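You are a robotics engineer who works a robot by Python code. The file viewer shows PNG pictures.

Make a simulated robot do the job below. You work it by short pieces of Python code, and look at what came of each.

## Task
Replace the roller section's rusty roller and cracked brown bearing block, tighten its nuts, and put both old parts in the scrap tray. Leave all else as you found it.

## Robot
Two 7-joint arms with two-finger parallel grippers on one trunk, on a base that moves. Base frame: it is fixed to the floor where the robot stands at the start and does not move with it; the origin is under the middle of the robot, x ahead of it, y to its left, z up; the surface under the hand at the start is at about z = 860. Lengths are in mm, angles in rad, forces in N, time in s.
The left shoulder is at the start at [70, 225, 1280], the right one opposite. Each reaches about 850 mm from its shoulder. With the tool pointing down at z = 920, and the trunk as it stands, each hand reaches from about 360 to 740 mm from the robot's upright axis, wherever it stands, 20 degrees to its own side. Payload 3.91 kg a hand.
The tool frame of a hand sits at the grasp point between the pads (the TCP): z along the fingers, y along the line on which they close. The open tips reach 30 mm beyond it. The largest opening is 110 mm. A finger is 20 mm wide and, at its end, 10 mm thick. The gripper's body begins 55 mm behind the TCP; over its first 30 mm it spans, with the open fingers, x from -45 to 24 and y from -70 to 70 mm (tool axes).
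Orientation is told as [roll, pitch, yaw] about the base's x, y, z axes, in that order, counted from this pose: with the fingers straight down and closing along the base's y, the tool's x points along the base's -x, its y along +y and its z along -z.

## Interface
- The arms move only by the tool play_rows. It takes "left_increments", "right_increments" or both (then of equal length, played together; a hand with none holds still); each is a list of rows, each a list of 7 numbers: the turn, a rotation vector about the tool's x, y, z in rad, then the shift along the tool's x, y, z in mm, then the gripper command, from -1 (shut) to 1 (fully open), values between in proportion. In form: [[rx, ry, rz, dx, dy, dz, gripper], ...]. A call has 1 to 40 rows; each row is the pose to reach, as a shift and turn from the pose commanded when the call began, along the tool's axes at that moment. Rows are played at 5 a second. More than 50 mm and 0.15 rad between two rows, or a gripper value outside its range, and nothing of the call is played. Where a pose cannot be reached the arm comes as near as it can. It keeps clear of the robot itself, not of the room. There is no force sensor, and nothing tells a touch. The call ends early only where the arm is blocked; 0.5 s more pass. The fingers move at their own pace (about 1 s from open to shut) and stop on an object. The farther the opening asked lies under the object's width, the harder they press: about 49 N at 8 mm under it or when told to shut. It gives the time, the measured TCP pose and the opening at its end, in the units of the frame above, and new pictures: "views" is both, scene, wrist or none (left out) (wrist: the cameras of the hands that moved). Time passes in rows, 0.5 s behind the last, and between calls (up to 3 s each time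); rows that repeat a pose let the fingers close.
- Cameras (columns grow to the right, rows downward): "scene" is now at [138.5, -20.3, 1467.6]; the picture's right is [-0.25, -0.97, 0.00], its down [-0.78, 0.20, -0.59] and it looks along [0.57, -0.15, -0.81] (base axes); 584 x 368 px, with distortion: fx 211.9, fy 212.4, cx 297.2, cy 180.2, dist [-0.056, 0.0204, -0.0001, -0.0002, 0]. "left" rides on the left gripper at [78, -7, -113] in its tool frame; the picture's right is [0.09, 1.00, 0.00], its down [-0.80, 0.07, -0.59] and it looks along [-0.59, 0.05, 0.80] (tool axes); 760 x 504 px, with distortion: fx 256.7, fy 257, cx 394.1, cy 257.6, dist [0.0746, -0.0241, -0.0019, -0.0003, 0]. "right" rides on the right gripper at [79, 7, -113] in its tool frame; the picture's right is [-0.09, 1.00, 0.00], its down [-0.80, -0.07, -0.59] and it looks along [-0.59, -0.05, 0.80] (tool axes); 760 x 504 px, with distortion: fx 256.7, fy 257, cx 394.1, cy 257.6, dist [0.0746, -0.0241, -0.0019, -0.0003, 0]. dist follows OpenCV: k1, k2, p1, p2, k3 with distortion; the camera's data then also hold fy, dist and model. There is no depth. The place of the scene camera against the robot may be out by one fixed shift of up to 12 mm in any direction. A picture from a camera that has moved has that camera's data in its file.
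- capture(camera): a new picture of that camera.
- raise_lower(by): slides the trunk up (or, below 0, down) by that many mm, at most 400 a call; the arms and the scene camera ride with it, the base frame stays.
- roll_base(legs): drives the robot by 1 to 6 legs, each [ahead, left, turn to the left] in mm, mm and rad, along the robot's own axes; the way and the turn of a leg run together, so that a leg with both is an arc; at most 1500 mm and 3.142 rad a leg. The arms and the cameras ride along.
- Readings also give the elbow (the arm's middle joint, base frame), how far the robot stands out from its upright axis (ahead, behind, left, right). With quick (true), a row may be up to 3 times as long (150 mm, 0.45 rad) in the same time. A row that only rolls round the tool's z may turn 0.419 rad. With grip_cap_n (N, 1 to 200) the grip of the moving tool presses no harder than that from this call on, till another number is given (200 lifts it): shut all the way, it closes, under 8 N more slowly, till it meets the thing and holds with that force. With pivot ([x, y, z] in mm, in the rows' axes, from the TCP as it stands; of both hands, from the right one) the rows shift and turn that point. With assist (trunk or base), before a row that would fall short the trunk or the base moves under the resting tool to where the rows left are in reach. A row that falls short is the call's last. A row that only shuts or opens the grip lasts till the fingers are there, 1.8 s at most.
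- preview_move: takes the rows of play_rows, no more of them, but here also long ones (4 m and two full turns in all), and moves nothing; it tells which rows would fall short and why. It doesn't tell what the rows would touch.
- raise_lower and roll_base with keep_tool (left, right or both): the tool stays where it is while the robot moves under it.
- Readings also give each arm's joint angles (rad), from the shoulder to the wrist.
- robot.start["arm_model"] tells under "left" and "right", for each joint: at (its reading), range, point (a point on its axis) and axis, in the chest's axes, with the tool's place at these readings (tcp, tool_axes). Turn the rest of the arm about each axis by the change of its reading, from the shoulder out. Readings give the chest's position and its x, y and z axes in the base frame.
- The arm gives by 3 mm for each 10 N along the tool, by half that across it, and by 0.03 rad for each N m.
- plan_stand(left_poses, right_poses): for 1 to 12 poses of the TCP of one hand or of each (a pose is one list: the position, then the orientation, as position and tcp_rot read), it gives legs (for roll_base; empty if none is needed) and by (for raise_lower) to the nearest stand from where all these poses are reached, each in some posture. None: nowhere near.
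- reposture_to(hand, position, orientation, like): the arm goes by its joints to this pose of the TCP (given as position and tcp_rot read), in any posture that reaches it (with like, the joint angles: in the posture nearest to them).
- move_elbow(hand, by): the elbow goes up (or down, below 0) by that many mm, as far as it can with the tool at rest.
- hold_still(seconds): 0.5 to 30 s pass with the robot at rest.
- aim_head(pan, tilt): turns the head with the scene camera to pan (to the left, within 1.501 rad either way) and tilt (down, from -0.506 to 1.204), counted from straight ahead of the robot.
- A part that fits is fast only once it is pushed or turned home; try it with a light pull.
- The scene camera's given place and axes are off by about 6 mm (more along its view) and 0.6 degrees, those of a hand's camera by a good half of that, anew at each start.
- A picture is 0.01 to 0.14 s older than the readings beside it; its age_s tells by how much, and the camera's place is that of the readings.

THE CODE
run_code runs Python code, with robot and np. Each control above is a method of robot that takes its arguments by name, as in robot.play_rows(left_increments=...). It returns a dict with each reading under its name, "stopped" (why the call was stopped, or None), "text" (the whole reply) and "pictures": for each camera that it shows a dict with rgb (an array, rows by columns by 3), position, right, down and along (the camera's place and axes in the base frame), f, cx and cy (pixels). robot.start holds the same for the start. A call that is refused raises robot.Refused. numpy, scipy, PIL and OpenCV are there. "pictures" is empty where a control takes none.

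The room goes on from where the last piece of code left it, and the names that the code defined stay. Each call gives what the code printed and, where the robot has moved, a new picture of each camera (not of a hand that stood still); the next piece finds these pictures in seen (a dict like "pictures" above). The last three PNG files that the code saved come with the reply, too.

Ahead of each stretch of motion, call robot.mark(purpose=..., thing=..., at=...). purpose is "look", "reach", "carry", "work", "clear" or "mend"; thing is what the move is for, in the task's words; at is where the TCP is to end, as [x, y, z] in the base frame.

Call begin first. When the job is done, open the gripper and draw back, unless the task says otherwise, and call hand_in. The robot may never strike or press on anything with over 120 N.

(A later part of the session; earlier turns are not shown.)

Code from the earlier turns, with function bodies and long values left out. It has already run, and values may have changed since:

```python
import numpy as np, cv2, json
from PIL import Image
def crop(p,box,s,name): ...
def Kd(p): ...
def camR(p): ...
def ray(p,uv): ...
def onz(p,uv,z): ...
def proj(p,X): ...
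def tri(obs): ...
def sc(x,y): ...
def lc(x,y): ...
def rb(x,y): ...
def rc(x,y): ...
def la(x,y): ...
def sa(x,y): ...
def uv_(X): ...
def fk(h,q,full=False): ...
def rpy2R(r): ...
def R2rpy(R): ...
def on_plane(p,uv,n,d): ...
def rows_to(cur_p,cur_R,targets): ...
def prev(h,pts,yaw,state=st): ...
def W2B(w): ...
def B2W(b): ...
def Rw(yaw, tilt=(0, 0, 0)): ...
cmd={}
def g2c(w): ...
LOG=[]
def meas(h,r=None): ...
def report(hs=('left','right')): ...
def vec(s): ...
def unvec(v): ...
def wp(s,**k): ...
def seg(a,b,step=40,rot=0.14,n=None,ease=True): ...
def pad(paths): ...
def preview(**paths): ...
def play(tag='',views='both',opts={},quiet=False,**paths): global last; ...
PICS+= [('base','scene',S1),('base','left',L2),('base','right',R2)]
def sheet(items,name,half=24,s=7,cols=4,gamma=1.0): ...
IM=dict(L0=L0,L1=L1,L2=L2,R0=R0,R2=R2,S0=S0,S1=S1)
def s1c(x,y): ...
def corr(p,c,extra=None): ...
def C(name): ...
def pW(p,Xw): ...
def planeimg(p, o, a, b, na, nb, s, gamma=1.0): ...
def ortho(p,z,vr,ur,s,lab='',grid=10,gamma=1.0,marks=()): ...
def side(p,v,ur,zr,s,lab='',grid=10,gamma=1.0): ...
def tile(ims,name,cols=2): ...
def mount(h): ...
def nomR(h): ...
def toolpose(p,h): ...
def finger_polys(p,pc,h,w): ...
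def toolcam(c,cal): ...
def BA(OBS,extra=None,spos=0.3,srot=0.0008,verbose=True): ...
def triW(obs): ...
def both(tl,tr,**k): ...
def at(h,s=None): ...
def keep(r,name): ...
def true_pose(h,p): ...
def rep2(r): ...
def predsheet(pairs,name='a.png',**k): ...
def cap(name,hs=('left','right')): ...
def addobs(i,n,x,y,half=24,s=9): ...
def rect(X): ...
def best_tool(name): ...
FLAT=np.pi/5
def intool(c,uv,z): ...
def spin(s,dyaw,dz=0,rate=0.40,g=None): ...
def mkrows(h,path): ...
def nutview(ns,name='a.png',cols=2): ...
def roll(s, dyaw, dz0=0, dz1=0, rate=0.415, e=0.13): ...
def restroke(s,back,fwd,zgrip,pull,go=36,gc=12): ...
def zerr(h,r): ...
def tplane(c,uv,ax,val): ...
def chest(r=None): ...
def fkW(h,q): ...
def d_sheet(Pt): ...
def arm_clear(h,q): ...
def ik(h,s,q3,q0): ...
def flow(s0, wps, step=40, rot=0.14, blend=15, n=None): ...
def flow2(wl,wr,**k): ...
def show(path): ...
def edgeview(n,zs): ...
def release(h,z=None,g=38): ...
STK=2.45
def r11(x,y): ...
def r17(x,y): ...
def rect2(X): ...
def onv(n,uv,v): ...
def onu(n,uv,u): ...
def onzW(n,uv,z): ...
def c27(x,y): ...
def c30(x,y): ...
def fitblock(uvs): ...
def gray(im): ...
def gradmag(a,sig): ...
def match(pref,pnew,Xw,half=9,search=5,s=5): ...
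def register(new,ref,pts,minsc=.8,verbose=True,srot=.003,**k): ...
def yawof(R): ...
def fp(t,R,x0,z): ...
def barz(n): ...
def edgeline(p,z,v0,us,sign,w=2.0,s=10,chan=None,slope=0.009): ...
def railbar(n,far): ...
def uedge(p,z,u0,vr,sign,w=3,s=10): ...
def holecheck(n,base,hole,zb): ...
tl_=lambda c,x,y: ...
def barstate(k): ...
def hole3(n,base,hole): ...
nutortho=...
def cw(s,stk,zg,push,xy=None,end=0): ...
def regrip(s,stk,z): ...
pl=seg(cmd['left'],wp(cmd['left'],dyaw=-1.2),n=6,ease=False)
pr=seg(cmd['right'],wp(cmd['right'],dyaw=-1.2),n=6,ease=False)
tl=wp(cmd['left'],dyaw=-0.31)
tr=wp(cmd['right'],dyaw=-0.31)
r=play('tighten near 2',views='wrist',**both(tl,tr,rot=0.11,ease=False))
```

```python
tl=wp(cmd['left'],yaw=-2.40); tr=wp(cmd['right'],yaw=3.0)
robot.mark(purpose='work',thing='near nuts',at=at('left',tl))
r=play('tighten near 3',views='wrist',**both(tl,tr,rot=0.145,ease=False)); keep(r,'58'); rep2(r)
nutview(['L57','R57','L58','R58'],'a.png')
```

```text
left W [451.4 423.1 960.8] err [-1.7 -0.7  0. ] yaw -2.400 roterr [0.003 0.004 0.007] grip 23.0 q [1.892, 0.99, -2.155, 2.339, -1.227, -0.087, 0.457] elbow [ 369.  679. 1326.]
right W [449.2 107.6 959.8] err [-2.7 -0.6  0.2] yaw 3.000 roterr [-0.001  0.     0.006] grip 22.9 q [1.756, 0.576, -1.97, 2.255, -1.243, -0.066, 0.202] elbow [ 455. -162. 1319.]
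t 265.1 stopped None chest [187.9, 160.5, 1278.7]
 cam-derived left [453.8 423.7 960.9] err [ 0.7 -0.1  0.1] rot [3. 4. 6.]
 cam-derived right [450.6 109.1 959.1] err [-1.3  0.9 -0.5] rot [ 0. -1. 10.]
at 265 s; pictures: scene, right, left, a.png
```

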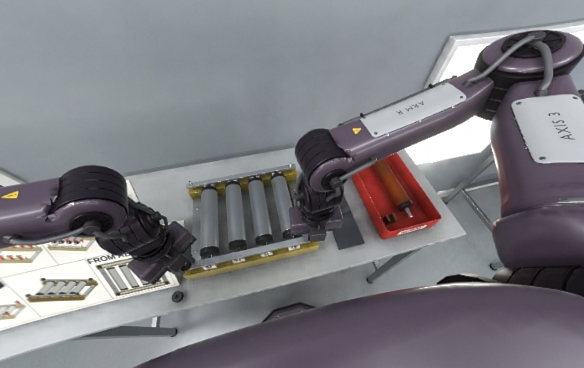

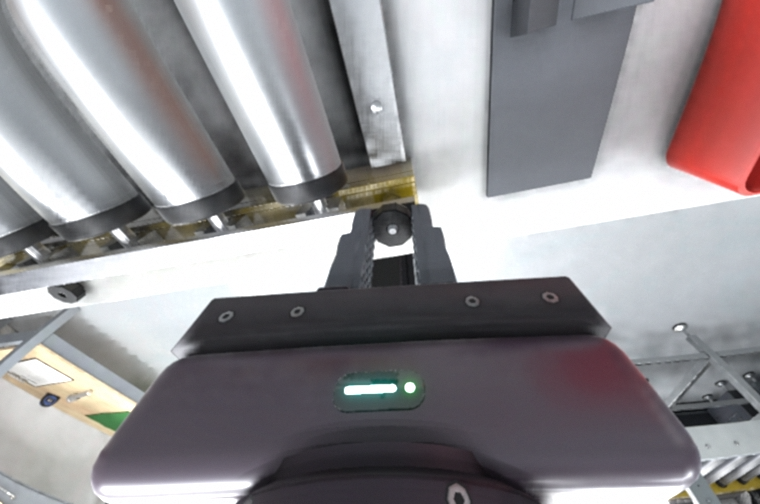

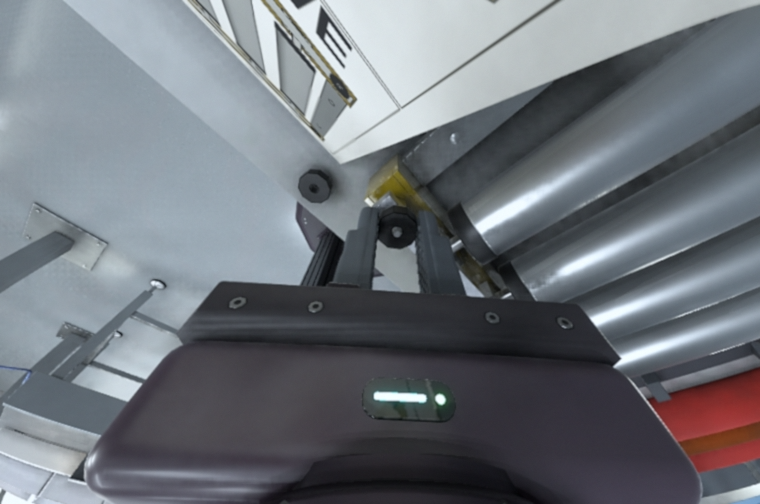

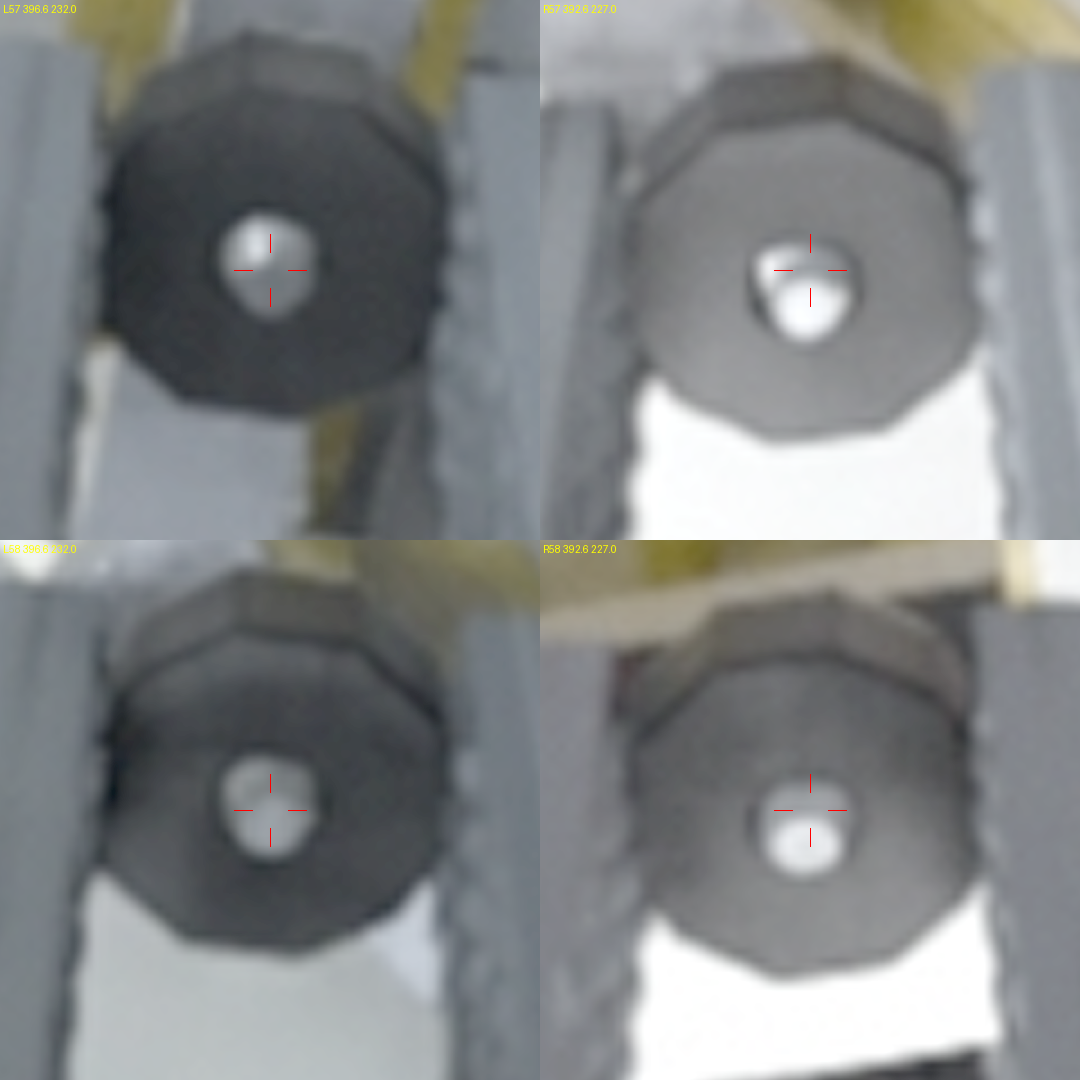

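```python
for i,(t,rr_,c) in enumerate(LOG[:30]):
    print(i,t, rr_.get('time'), {h:(c[h]['p'].round(1).tolist(),round(float(c[h]['yaw']),2),c[h]['g']) for h in c})
def which(n):
    for t,k,p in PICS:
        if p is IM[n]: return t
print({n:which(n) for n in IM if n[0]=='L'})
nutview(['L13','R13','L14','R14','L58','R58'],'a.png')
```

```text
0 in 5.8 {'left': ([462.9, 261.3, 1130.0], -2.84, 110.0), 'right': ([510.8, -3.3, 1053.9], 0.31, 110.0)}
1 hover far 13.6 {'left': ([702.4, 421.2, 1005.0], -5.4, 46.0), 'right': ([700.4, 106.5, 1005.0], -0.15, 46.0)}
2 grip far 15.6 {'left': ([703.4, 421.7, 961.0], -5.03, 12), 'right': ([701.2, 106.2, 961.0], -0.01, 12)}
3 unscrew far 1 18.9 {'left': ([703.4, 421.7, 962.5], -0.01, 12.0), 'right': ([701.2, 106.2, 962.5], 5.02, 12.0)}
4 unscrew far 1b 20.0 {'left': ([703.4, 421.7, 966.5], 0.49, 12.0), 'right': ([701.2, 106.2, 966.5], 5.52, 12.0)}
5 unscrew far 2 28.1 {'left': ([703.4, 421.7, 967.0], 0.49, 12), 'right': ([701.2, 106.2, 967.0], 5.52, 12)}
6 unscrew far 3 36.1 {'left': ([703.4, 421.7, 968.2], 0.49, 12), 'right': ([701.2, 106.2, 968.2], 5.52, 12)}
7 unscrew far 4 44.1 {'left': ([703.4, 421.7, 969.1], 0.49, 12), 'right': ([701.2, 106.2, 969.1], 5.52, 12)}
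8 unscrew far 5 52.7 {'left': ([703.4, 421.7, 970.0], 0.49, 12), 'right': ([701.2, 106.2, 970.0], 5.52, 12)}
9 park far nuts 56.5 {'left': ([402.0, 470.0, 889.5], -0.9, 12.0), 'right': ([640.0, 62.0, 889.5], 4.71, 12.0)}
10 hover near 61.1 {'left': ([453.7, 423.5, 998.0], -2.4, 38.0), 'right': ([451.5, 108.0, 998.0], 3.0, 38.0)}
11 grip near 62.9 {'left': ([453.1, 423.8, 961.0], -2.4, 12), 'right': ([452.2, 108.2, 961.0], 3.0, 12)}
12 unscrew near 1 64.9 {'left': ([453.1, 423.8, 961.4], 0.05, 12), 'right': ([452.2, 108.2, 961.4], 5.45, 12)}
13 unscrew near 3 75.3 {'left': ([453.1, 423.8, 962.6], 0.05, 12), 'right': ([452.2, 108.2, 962.2], 5.45, 12)}
14 unscrew near 5 85.5 {'left': ([453.1, 423.8, 963.4], 0.05, 12), 'right': ([452.2, 108.2, 963.0], 5.45, 12)}
15 unscrew near 7 95.7 {'left': ([453.1, 423.8, 964.1], 0.05, 12), 'right': ([452.2, 108.2, 963.7], 5.45, 12)}
16 unscrew near 9 105.7 {'left': ([453.1, 423.8, 964.9], 0.05, 12), 'right': ([452.2, 108.2, 964.5], 5.45, 12)}
17 unscrew near 10 110.9 {'left': ([453.1, 423.8, 970.2], 0.05, 12), 'right': ([452.2, 108.2, 968.8], 5.45, 12)}
18 unscrew near 11 116.3 {'left': ([453.1, 423.8, 970.6], 0.05, 12), 'right': ([452.2, 108.2, 969.2], 5.45, 12)}
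19 park near nuts 119.6 {'left': ([402.0, 392.0, 892.5], -0.35, 12.0), 'right': ([525.0, 62.0, 892.3], 4.71, 12.0)}
20 hover bars 124.2 {'left': ([702.3, 263.9, 992.0], -1.58, 30.0), 'right': ([454.1, 265.7, 992.0], 4.7, 30.0)}
21 grip bars 126.0 {'left': ([704.3, 263.1, 947.6], -1.58, 4), 'right': ([452.7, 266.0, 947.8], 4.7, 4)}
22 lift bars 127.5 {'left': ([704.3, 263.1, 979.6], -1.58, 4.0), 'right': ([452.7, 266.0, 979.8], 4.7, 4.0)}
23 park bars 129.6 {'left': ([754.0, 263.1, 888.6], -1.58, 4.0), 'right': ([403.0, 188.0, 888.4], 4.7, 4.0)}
24 hover rollers 134.3 {'left': ([578.3, 300.1, 985.0], -3.15, 54.0), 'right': ([578.0, 161.4, 985.0], 3.13, 54.0)}
25 grip rollers 136.7 {'left': ([578.0, 301.2, 926.5], -3.15, 30), 'right': ([576.7, 156.2, 926.5], 3.13, 30)}
26 rollers out 141.1 {'left': ([702.0, 374.0, 1010.0], -3.15, 30.0), 'right': ([587.0, -212.0, 950.0], 3.13, 30.0)}
27 rusty down 142.3 {'left': ([702.0, 374.0, 1010.0], -3.15, 30.0), 'right': ([585.0, -214.0, 899.3], 3.13, 30.0)}
28 hover brown 147.6 {'left': ([702.0, 374.0, 1010.0], -3.15, 30.0), 'right': ([454.6, 302.1, 975.0], 3.13, 46.0)}
29 grip brown 149.9 {'left': ([702.0, 374.0, 1010.0], -3.15, 30.0), 'right': ([454.4, 300.3, 933.3], 3.13, 18)}
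{'L0': 'start', 'L1': 'in', 'L2': 'base', 'L3': 'hover far', 'L3b': None, 'L3c': None, 'L4': 'grip far', 'L5': 'unscrew far 1', 'L6': 'unscrew far 1b', 'L7': 'unscrew far 2', 'L8': 'unscrew far 3', 'L9': 'unscrew far 4', 'L10': 'unscrew far 5', 'L11': 'park far nuts', 'L12': 'hover near', 'L13': 'grip near', 'L14': 'unscrew near 1', 'L15_0': 'unscrew near 3', 'L15_1': 'unscrew near 5', 'L15_2': 'unscrew near 7', 'L15_3': 'unscrew near 9', 'L16_0': 'unscrew near 10', 'L16_1': 'unscrew near 11', 'L17': 'park near nuts', 'L18': 'hover bars', 'L19': 'grip bars', 'L20': 'lift bars', 'L21': 'park bars', 'L22': 'hover rollers', 'L23': 'grip rollers', 'L24': 'rollers out', 'L34': 'roller2 over seat', 'L35': 'roller2 seat', 'L36': 'new roller over seat', 'L37': 'new roller seat', 'L38': 'far bar over studs', 'L40': None, 'L41': 'bars align', 'L42': 'bars enter', 'L43': 'near bar swing', 'L44': None, 'L45': None, 'L46': 'hover parked near nuts', 'L47': 'grip parked near nuts', 'L48': 'near nuts over studs', 'L49': 'near nuts enter', 'L50': 'screw near 1', 'L51': 'screw near 3', 'L52_0': 'screw near 5', 'L52_1': 'screw near 7', 'L52_2': 'screw near 9', 'L53': 'screw near 10', 'L54': 'regrip', 'L55': 'tighten near', 'L56': None, 'L57': 'tighten near 2', 'L58': 'tighten near 3'}
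at 265 s; pictures: a.png
```

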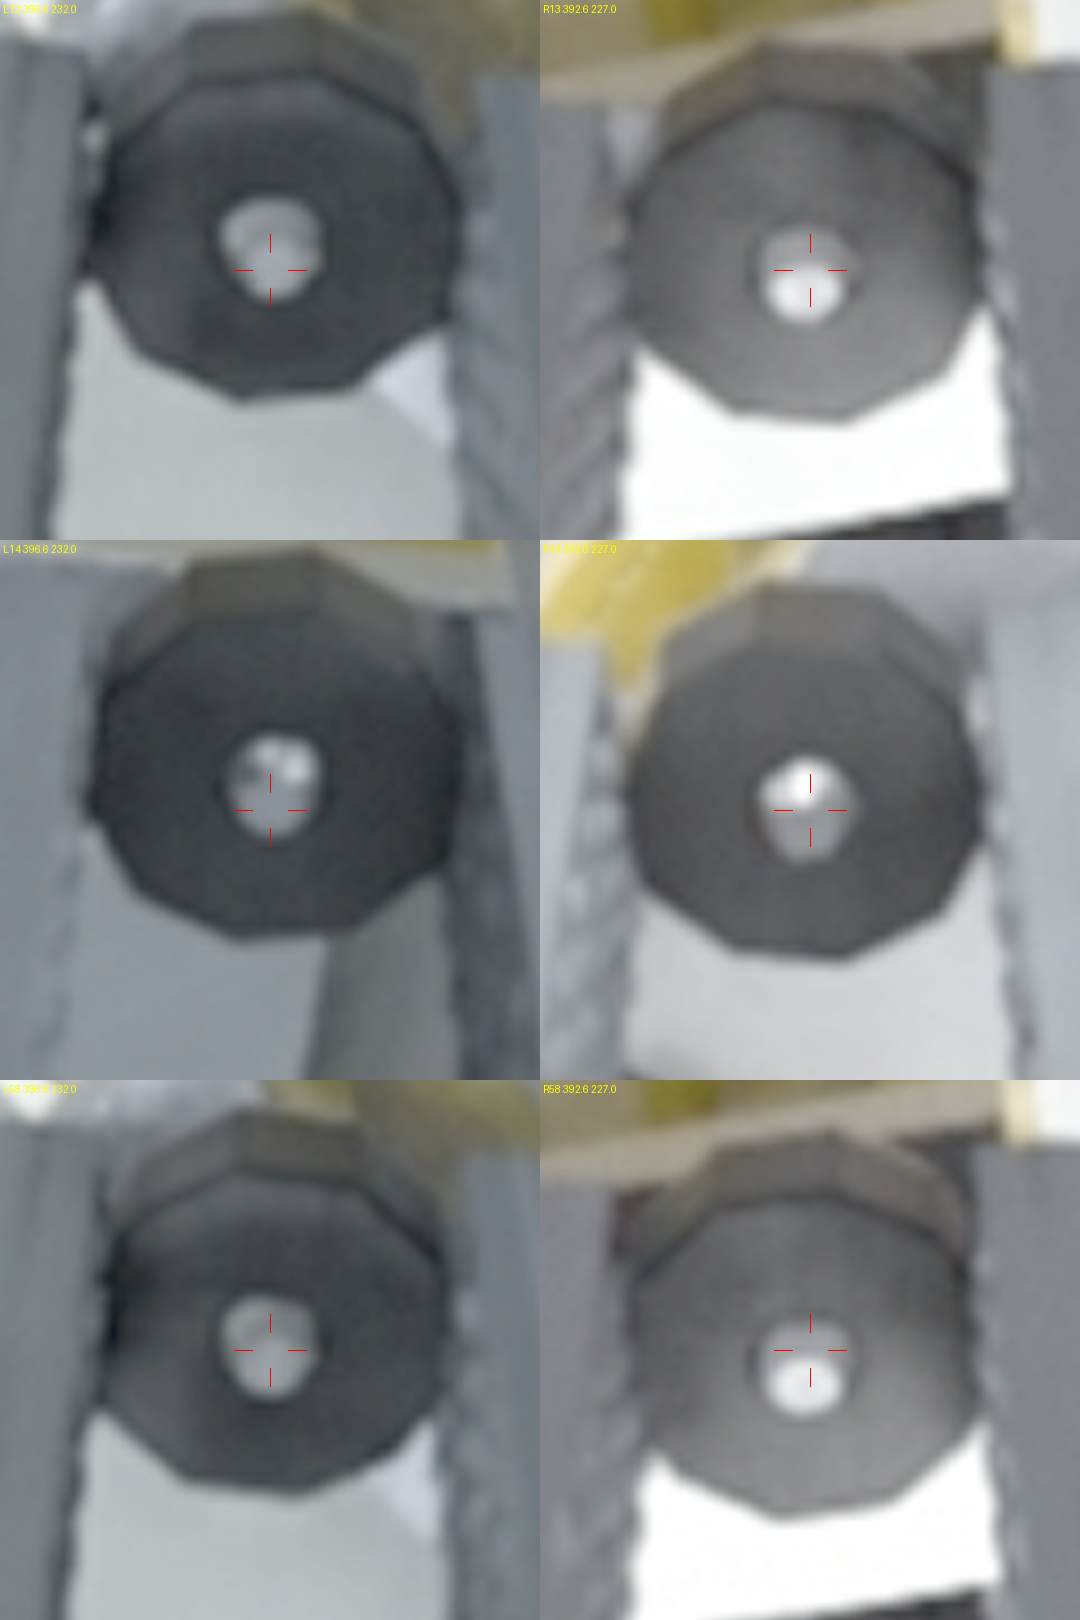

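```python
robot.mark(purpose='work',thing='near nuts',at=at('left'))
P={h:regrip(cmd[h],3*FLAT,cmd[h]['p'][2]) for h in cmd}
r=play('regrip 2',views='wrist',**P); keep(r,'59')
tl=wp(cmd['left'],dyaw=-0.94); tr=wp(cmd['right'],dyaw=-0.94)
r=play('tighten near 4',views='wrist',**both(tl,tr,rot=0.145,ease=False)); keep(r,'60'); rep2(r)
nutview(['L58','R58','L59','R59','L60','R60'],'a.png')
```

```text
left W [451.7 423.1 961.3] err [-1.4 -0.7  0.5] yaw -0.515 roterr [0.002 0.001 0.   ] grip 24.6 q [1.791, 1.025, -2.047, 2.332, -1.285, -0.115, 2.318] elbow [ 366.  685. 1309.]
right W [450.  105.7 959.7] err [-1.9 -2.5  0.1] yaw 4.885 roterr [-0.002 -0.001 -0.001] grip 24.6 q [1.88, 0.525, -2.105, 2.265, -1.117, -0.028, -1.648] elbow [ 452. -149. 1350.]
t 268.0 stopped None chest [187.1, 162.9, 1281.2]
left W [451.5 423.  961.2] err [-1.6 -0.7  0.4] yaw -1.455 roterr [-0.002  0.001  0.018] grip 23.3 q [1.829, 1.016, -2.087, 2.334, -1.262, -0.105, 1.398] elbow [ 363.  681. 1313.]
right W [449.5 106.6 960.6] err [-2.4 -1.6  1. ] yaw 3.945 roterr [0.001 0.    0.023] grip 23.1 q [1.822, 0.555, -2.042, 2.262, -1.175, -0.047, -0.747] elbow [ 454. -157. 1336.]
t 269.9 stopped None chest [186.7, 161.7, 1279.7]
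 cam-derived left [453.  424.7 961. ] err [-0.1  0.9  0.2] rot [-2.  1. 15.]
 cam-derived right [447.7 107.  960. ] err [-4.2 -1.2  0.4] rot [ 1.  1. 24.]
at 270 s; pictures: scene, right, left, a.png
```

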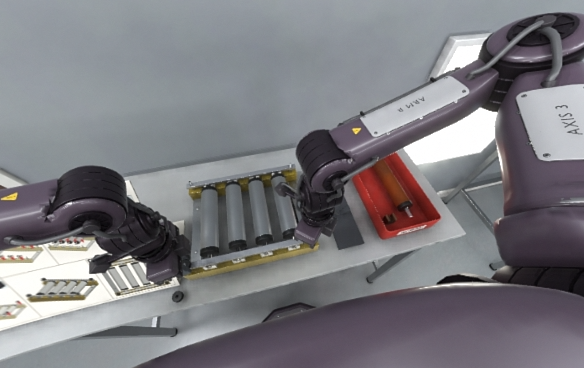

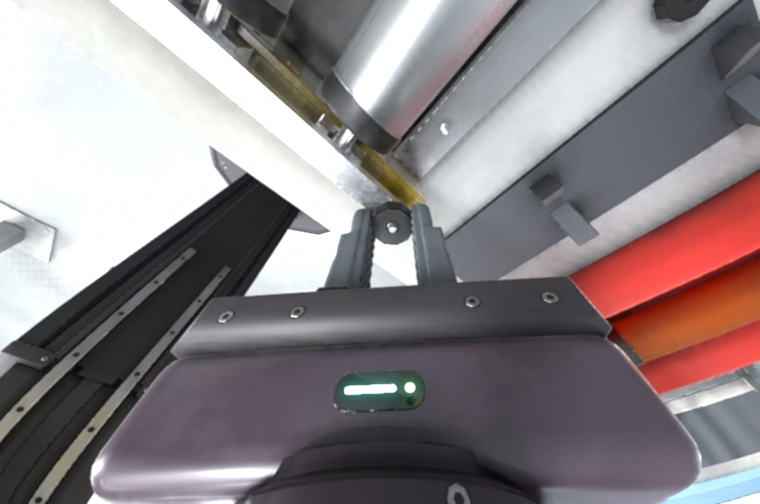

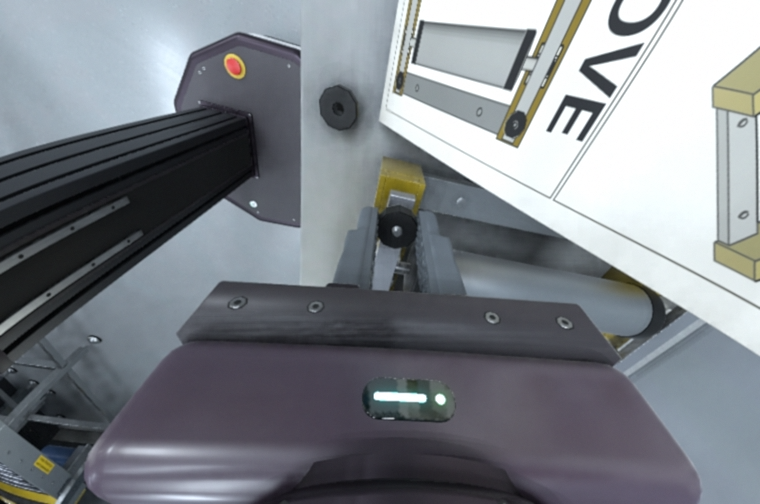

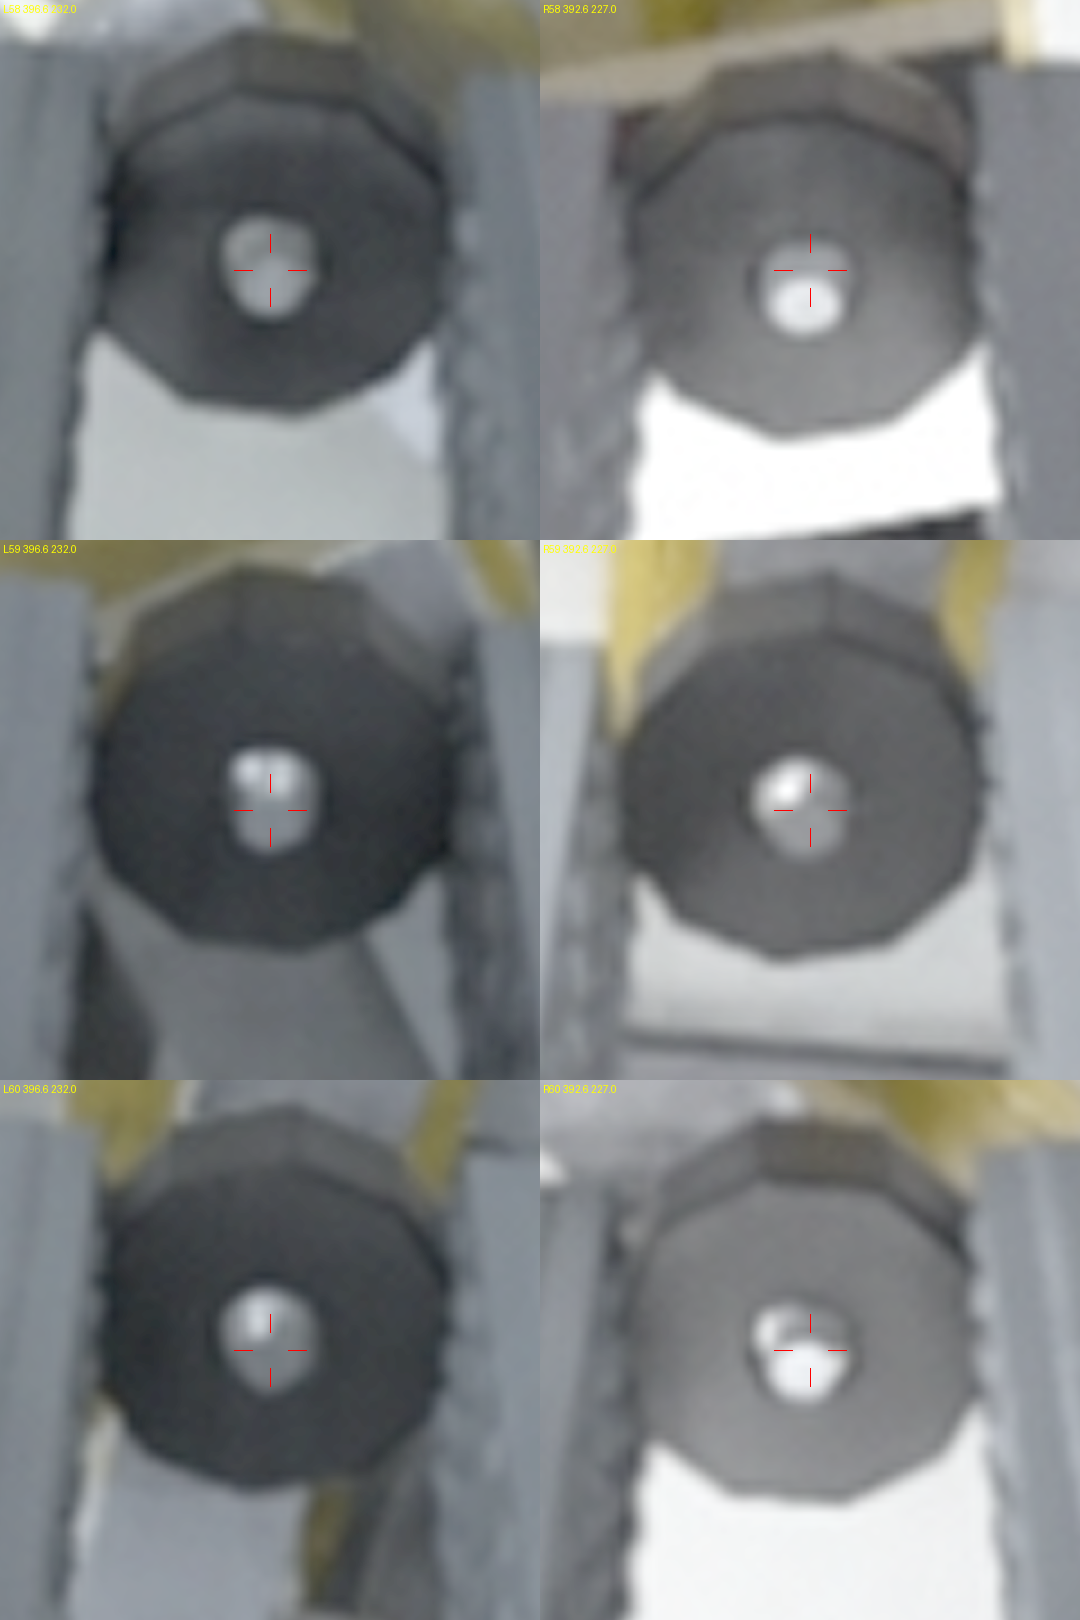

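```python
ims=[]
for n in ['L13','L57','L58','L59','L60','R13','R57','R58','R59','R60']:
    t=best_tool(n)[0]; z=t[2]-20
    c=onzW(n,(396.6,230) if n[0]=='L' else (392.2,227),z)
    ims.append(ortho(C(n),z,(c[0]-16,c[0]+16),(c[1]-16,c[1]+16),11,n,gamma=.55))
W_=ims[0].size[0];H_=ims[0].size[1]
S_=Image.new('RGB',(W_*5,H_*2))
for i,im in enumerate(ims): S_.paste(im,((i%5)*W_,(i//5)*H_))
S_.save('a.png')
```

```text
at 270 s; pictures: a.png
```

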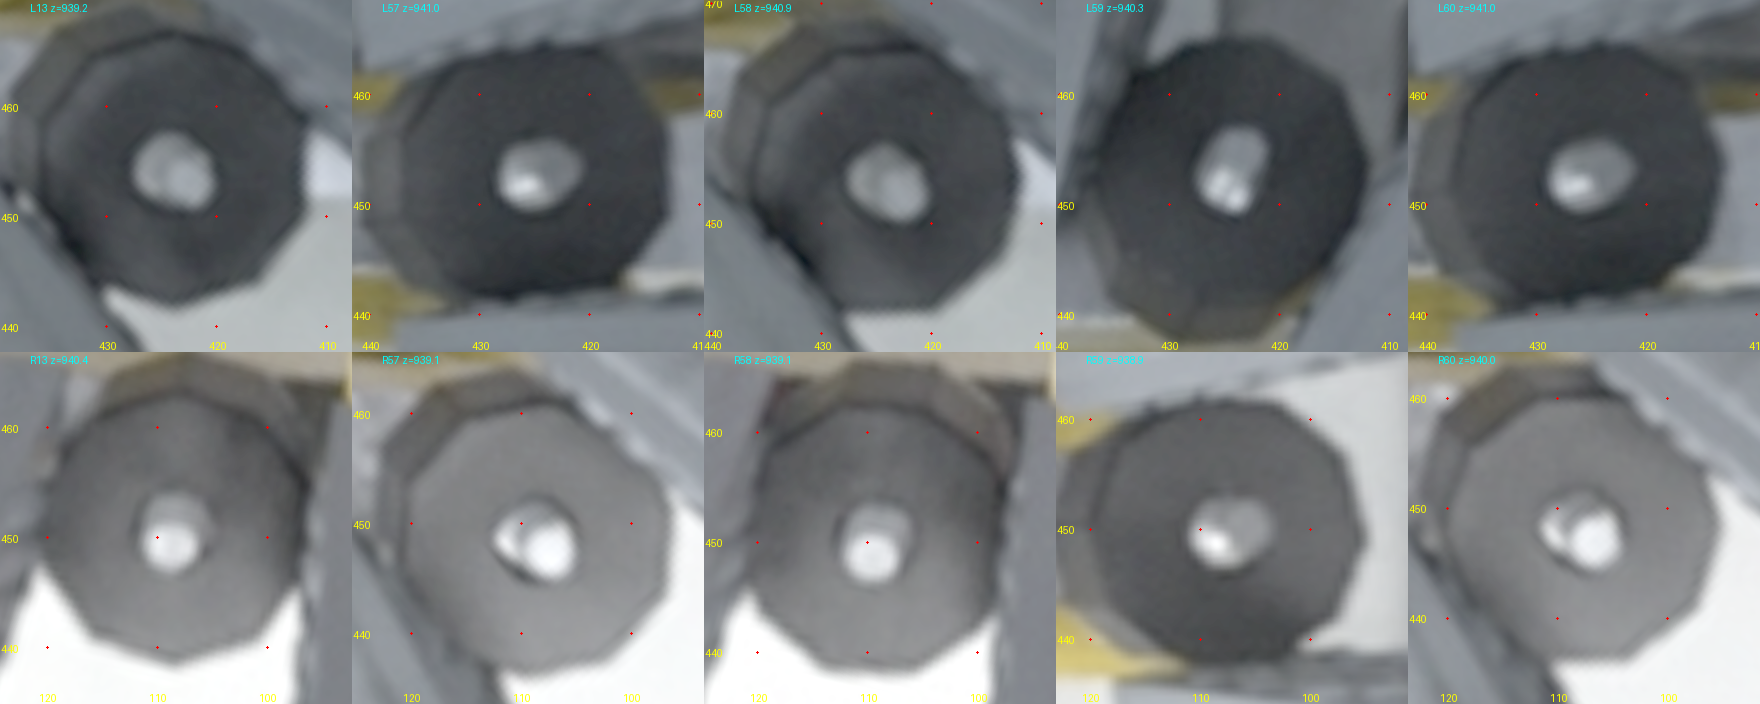

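```python
def worldview(ns,name='a.png',cols=5):
    ims=[]
    for n in ns:
        t=best_tool(n)[0]; z=t[2]-20
        c=onzW(n,(396.6,230) if n[0]=='L' else (392.2,227),z)
        ims.append(ortho(C(n),z,(c[0]-16,c[0]+16),(c[1]-16,c[1]+16),11,n,gamma=.55))
    tile(ims,name,cols)
tl=wp(cmd['left'],dyaw=-0.31); tr=wp(cmd['right'],dyaw=-0.31)
robot.mark(purpose='work',thing='near nuts',at=at('left',tl))
r=play('tighten near 5',views='wrist',**both(tl,tr,rot=0.11,ease=False)); keep(r,'61'); rep2(r)
worldview(['L59','L60','L61','R59','R60','R61'],cols=3)
```

```text
left W [453.8 422.  961.2] err [ 0.7 -1.8  0.4] yaw -1.765 roterr [-0.004  0.001  0.013] grip 24.2 q [1.862, 1.007, -2.119, 2.339, -1.244, -0.094, 1.093] elbow [ 366.  679. 1319.]
right W [449.4 106.9 960.6] err [-2.6 -1.3  1. ] yaw 3.635 roterr [-0.001  0.005  0.019] grip 24.8 q [1.796, 0.564, -2.009, 2.258, -1.206, -0.045, -0.436] elbow [ 452. -160. 1328.]
t 270.9 stopped None chest [187.9, 161.4, 1278.5]
 cam-derived left [453.7 422.7 961.1] err [ 0.6 -1.1  0.3] rot [-3.  1. 14.]
 cam-derived right [449.3 106.1 959.3] err [-2.6 -2.1 -0.3] rot [-1.  4. 19.]
at 271 s; pictures: scene, right, left, a.png
```

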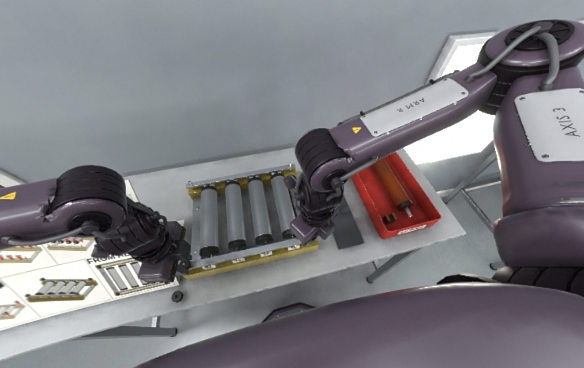

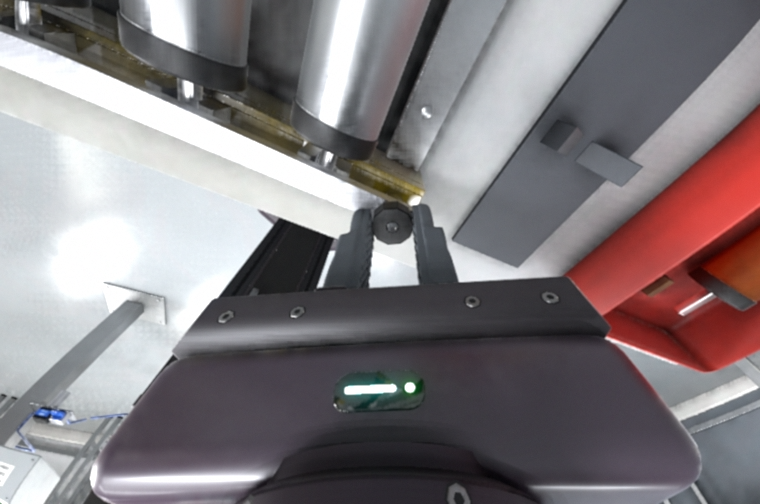

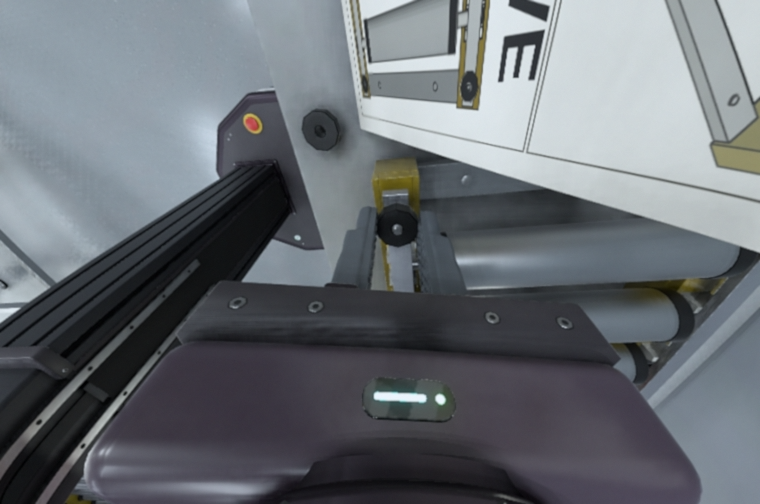

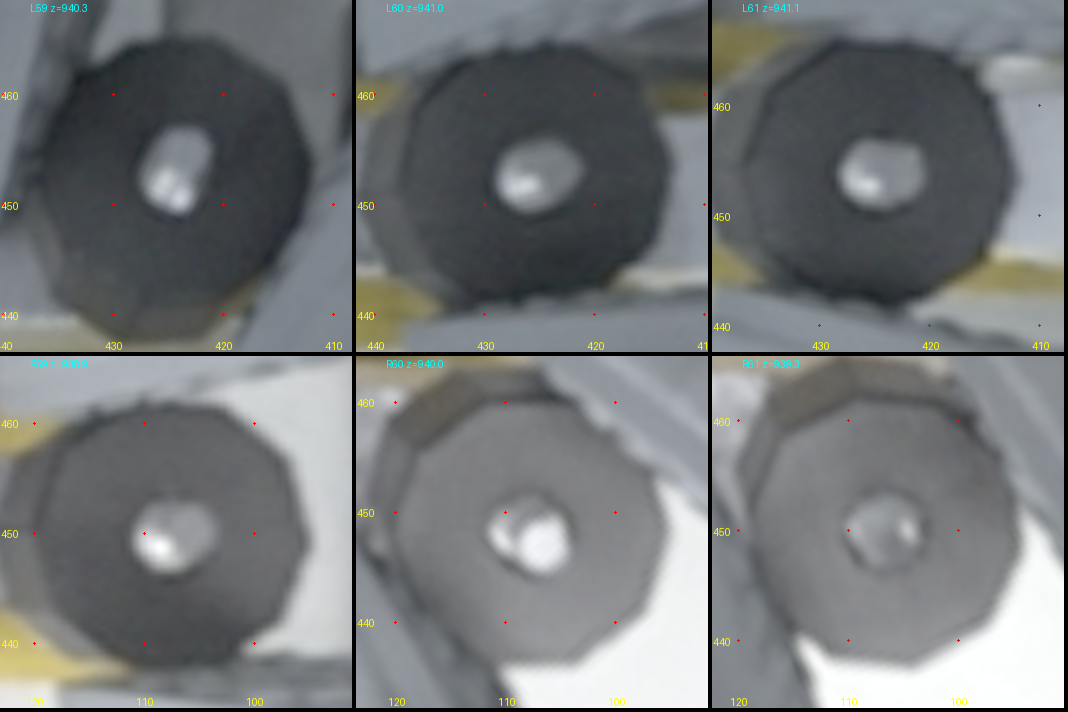

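```python
ims=[nutortho(n,c) for n,c in (('L60',(402,469)),('L61',(402,469)),('R56',(638,62)),('R60',(638,62)))]
tile(ims,'a.png',2)
sl,sr=cmd['left'],cmd['right']
ol,or_=wp(sl,g=38),wp(sr,g=38)
wl=[wp(ol,z=985,blend=14,step=25),wp(ol,p=[402,468.5,975],yaw=-0.9,blend=25),wp(ol,p=[402,468.5,922],yaw=-0.9,step=25)]
wr=[wp(or_,z=990,blend=16,step=25),wp(or_,p=[638.5,62,985],yaw=3*np.pi/2,blend=30),wp(or_,p=[638.5,62,922],yaw=3*np.pi/2,step=25)]
n=max(len(flow(ol,wl)),len(flow(or_,wr)))
PL=[ol]+flow(ol,wl,n=n); PR=[or_]+flow(or_,wr,n=n)
for a,b in zip(PL,PR): print(a['p'].round(1),round(a['yaw'],2),'|',b['p'].round(1),round(b['yaw'],2))
print(preview(left=PL,right=PR))
```

```text
[453.1 423.8 960.8] -1.77 | [451.9 108.2 959.6] 3.63
[453.1 423.8 970.1] -1.77 | [451.9 108.2 971.5] 3.63
[448.8 427.5 982.6] -1.69 | [465.  105.  989.5] 3.71
[442.7 432.9 983. ] -1.59 | [488.1  99.2 989. ] 3.84
[436.5 438.3 981.8] -1.48 | [511.1  93.5 988.4] 3.98
[430.4 443.6 980.6] -1.38 | [534.2  87.8 987.8] 4.11
[424.2 449.  979.4] -1.28 | [557.3  82.1 987.2] 4.24
[418.1 454.4 978. ] -1.17 | [580.3  76.4 986.6] 4.38
[411.9 459.8 975.1] -1.07 | [603.4  70.7 985.9] 4.51
[405.8 465.2 968.2] -0.96 | [626.4  65.  981.5] 4.64
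[402.  468.5 949.9] -0.9 | [638.4  62.  957.7] 4.71
[402.  468.5 931.3] -0.9 | [638.5  62.  933.9] 4.71
[402.  468.5 922. ] -0.9 | [638.5  62.  922. ] 4.71
every row is in reach
at 271 s; pictures: scene, a.png
```

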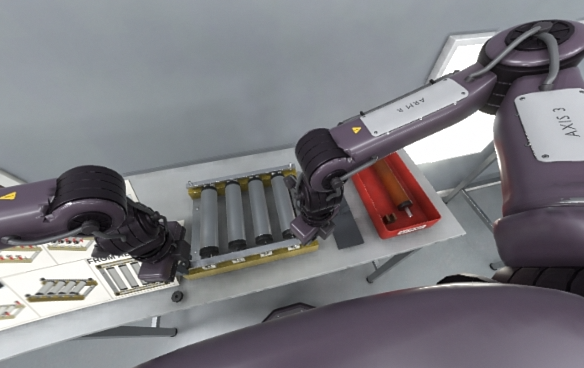

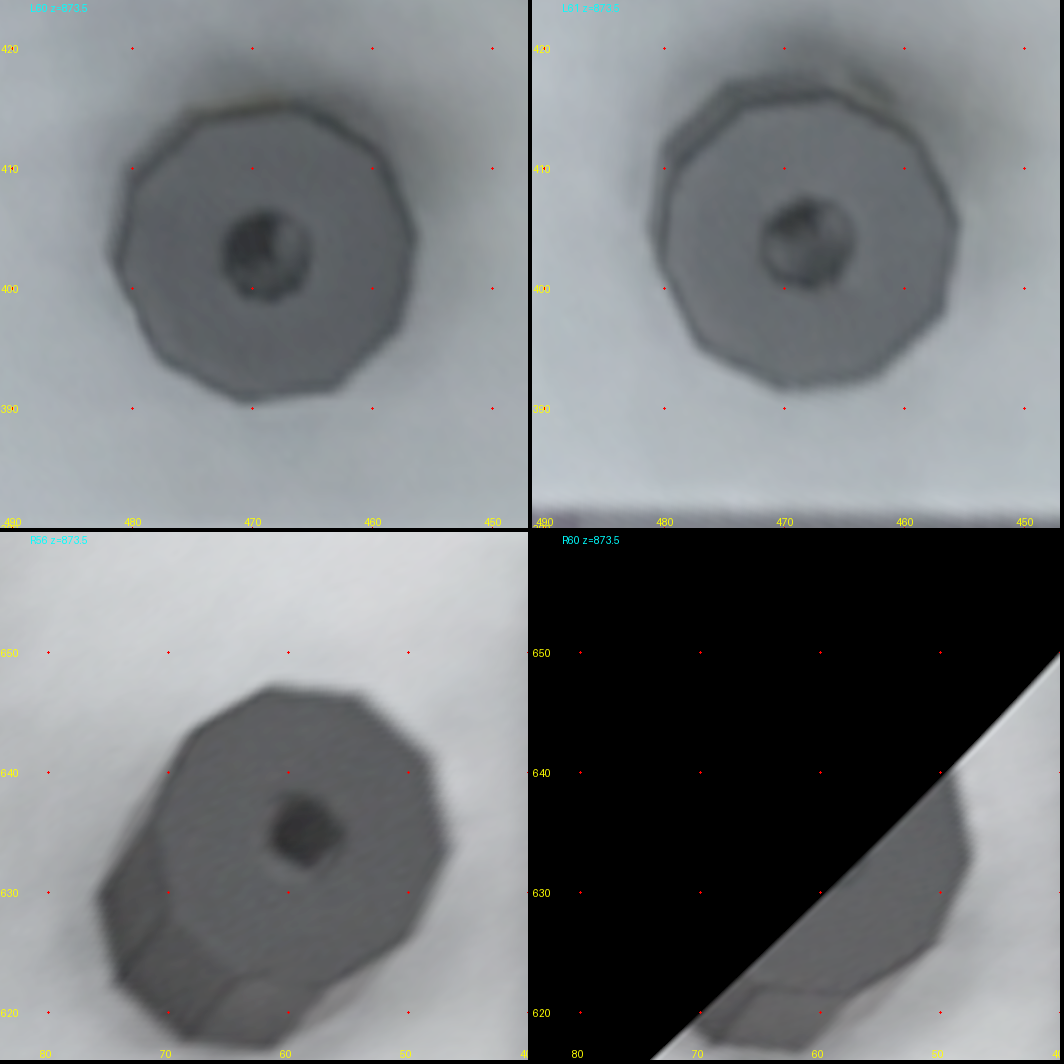

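```python
wl=[wp(ol,z=987,blend=10,step=20),wp(ol,p=[403,469,975],yaw=-0.9,blend=25),wp(ol,p=[403,469,922],yaw=-0.9,step=25)]
wr=[wp(or_,z=994,blend=12,step=20),wp(or_,p=[638.5,61.5,985],yaw=3*np.pi/2,blend=30),wp(or_,p=[638.5,61.5,922],yaw=3*np.pi/2,step=25)]
n=max(len(flow(ol,wl)),len(flow(or_,wr)))
PL=[ol]+flow(ol,wl,n=n); PR=[or_]+flow(or_,wr,n=n)
robot.mark(purpose='reach',thing='far nuts',at=at('left',PL[-1]))
r=play('hover parked far nuts',left=PL,right=PR); keep(r,'62'); rep2(r)
tile([nutortho('L62',(403,469)),nutortho('R62',(638,62))],'a.png',2)
```

```text
left W [403.2 467.3 921.3] err [ 0.2 -1.7 -0.7] yaw -0.900 roterr [-0.008 -0.001 -0.003] grip 38.2 q [1.742, 1.283, -2.199, 2.412, -1.204, -0.307, 1.723] elbow [ 297.  721. 1283.]
right W [635.8  61.1 922.5] err [-2.7 -0.4  0.5] yaw 4.712 roterr [-0.004  0.004 -0.002] grip 38.4 q [1.792, 0.445, -2.217, 1.574, -1.025, 0.199, -2.019] elbow [ 467. -129. 1328.]
t 274.4 stopped None chest [187.1, 161.0, 1279.7]
 cam-derived left [403.8 467.5 922.1] err [ 0.8 -1.5  0.1] rot [-4. -3. -2.]
 cam-derived right [635.8  61.6 920.1] err [-2.7  0.1 -1.9] rot [-4.  6.  1.]
at 274 s; pictures: scene, right, left, a.png
```

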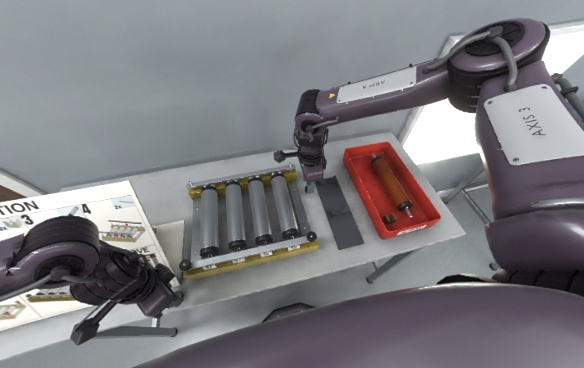

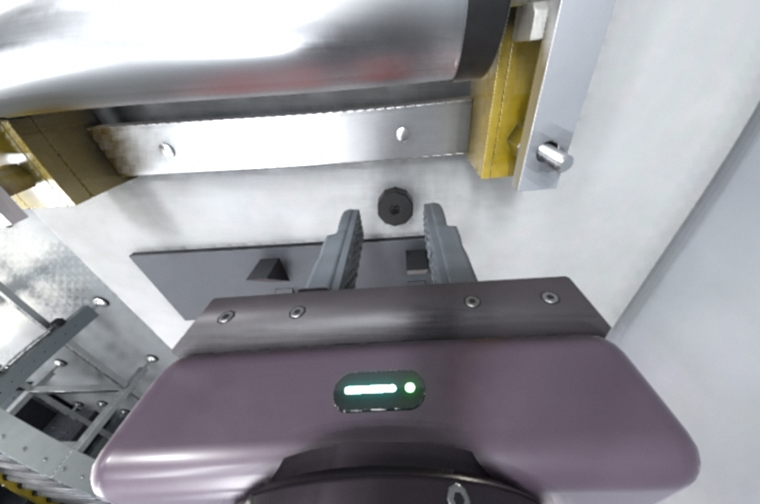

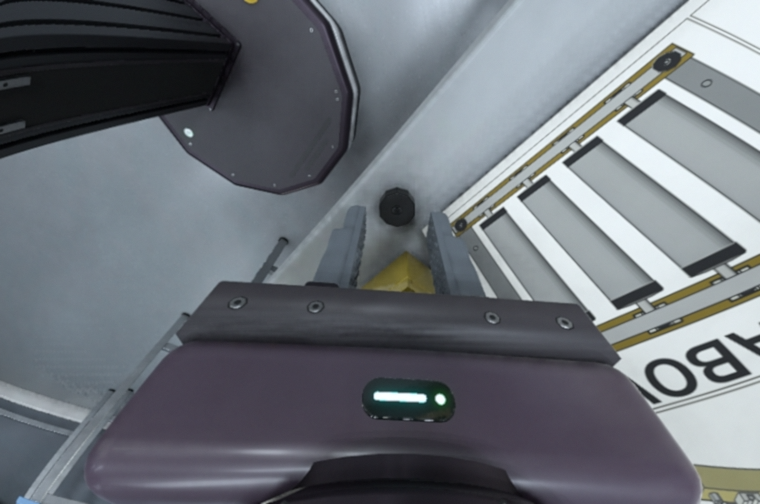

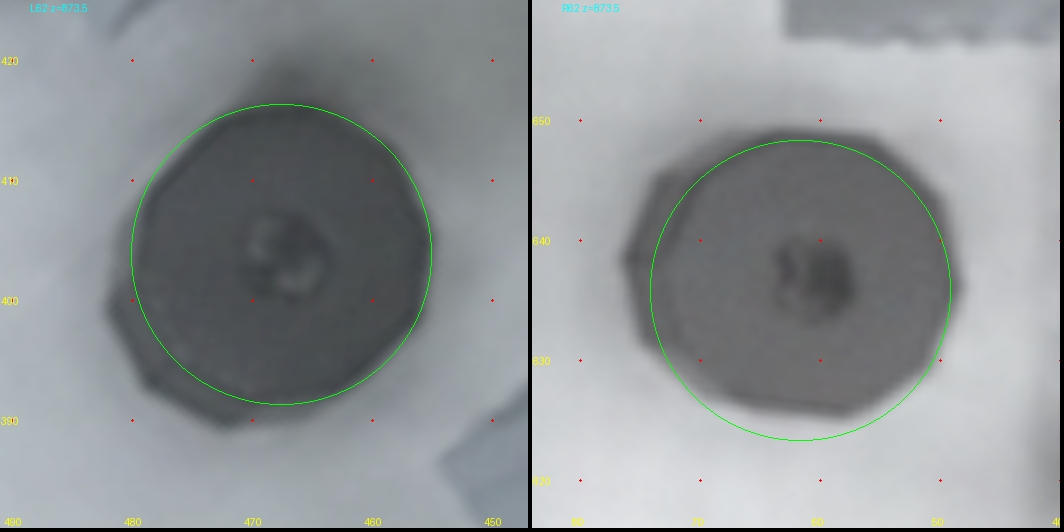

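```python
tl=wp(cmd['left'],p=[403,468.8,893.8]); tr=wp(cmd['right'],p=[640,60.0,893.0])
robot.mark(purpose='reach',thing='far nuts',at=at('left',tl))
P=both(tl,tr,step=14)
P={h:P[h]+[wp(P[h][-1],g=12)] for h in P}
r=play('grip parked far nuts',views='wrist',**P); keep(r,'63'); rep2(r)
nutview(['L10','R10','L47','R47','L63','R63'],'a.png')
```

```text
left W [402.8 468.  893.2] err [-0.2 -0.8 -0.6] yaw -0.900 roterr [-0.006  0.001 -0.001] grip 22.8 q [1.628, 1.253, -2.187, 2.353, -1.131, -0.37, 1.676] elbow [ 303.  716. 1271.]
right W [636.6  58.2 891.6] err [-3.4 -1.8 -1.4] yaw 4.712 roterr [-0.006  0.005 -0.004] grip 24.0 q [1.751, 0.417, -2.264, 1.529, -0.963, 0.19, -2.025] elbow [ 476. -123. 1316.]
t 276.5 stopped None chest [188.2, 160.7, 1278.1]
 cam-derived left [402.8 467.8 894.4] err [-0.2 -1.   0.6] rot [-5. -1. -4.]
 cam-derived right [637.2  57.1 892.1] err [-2.8 -2.9 -0.9] rot [-4.  7.  0.]
at 277 s; pictures: scene, right, left, a.png
```

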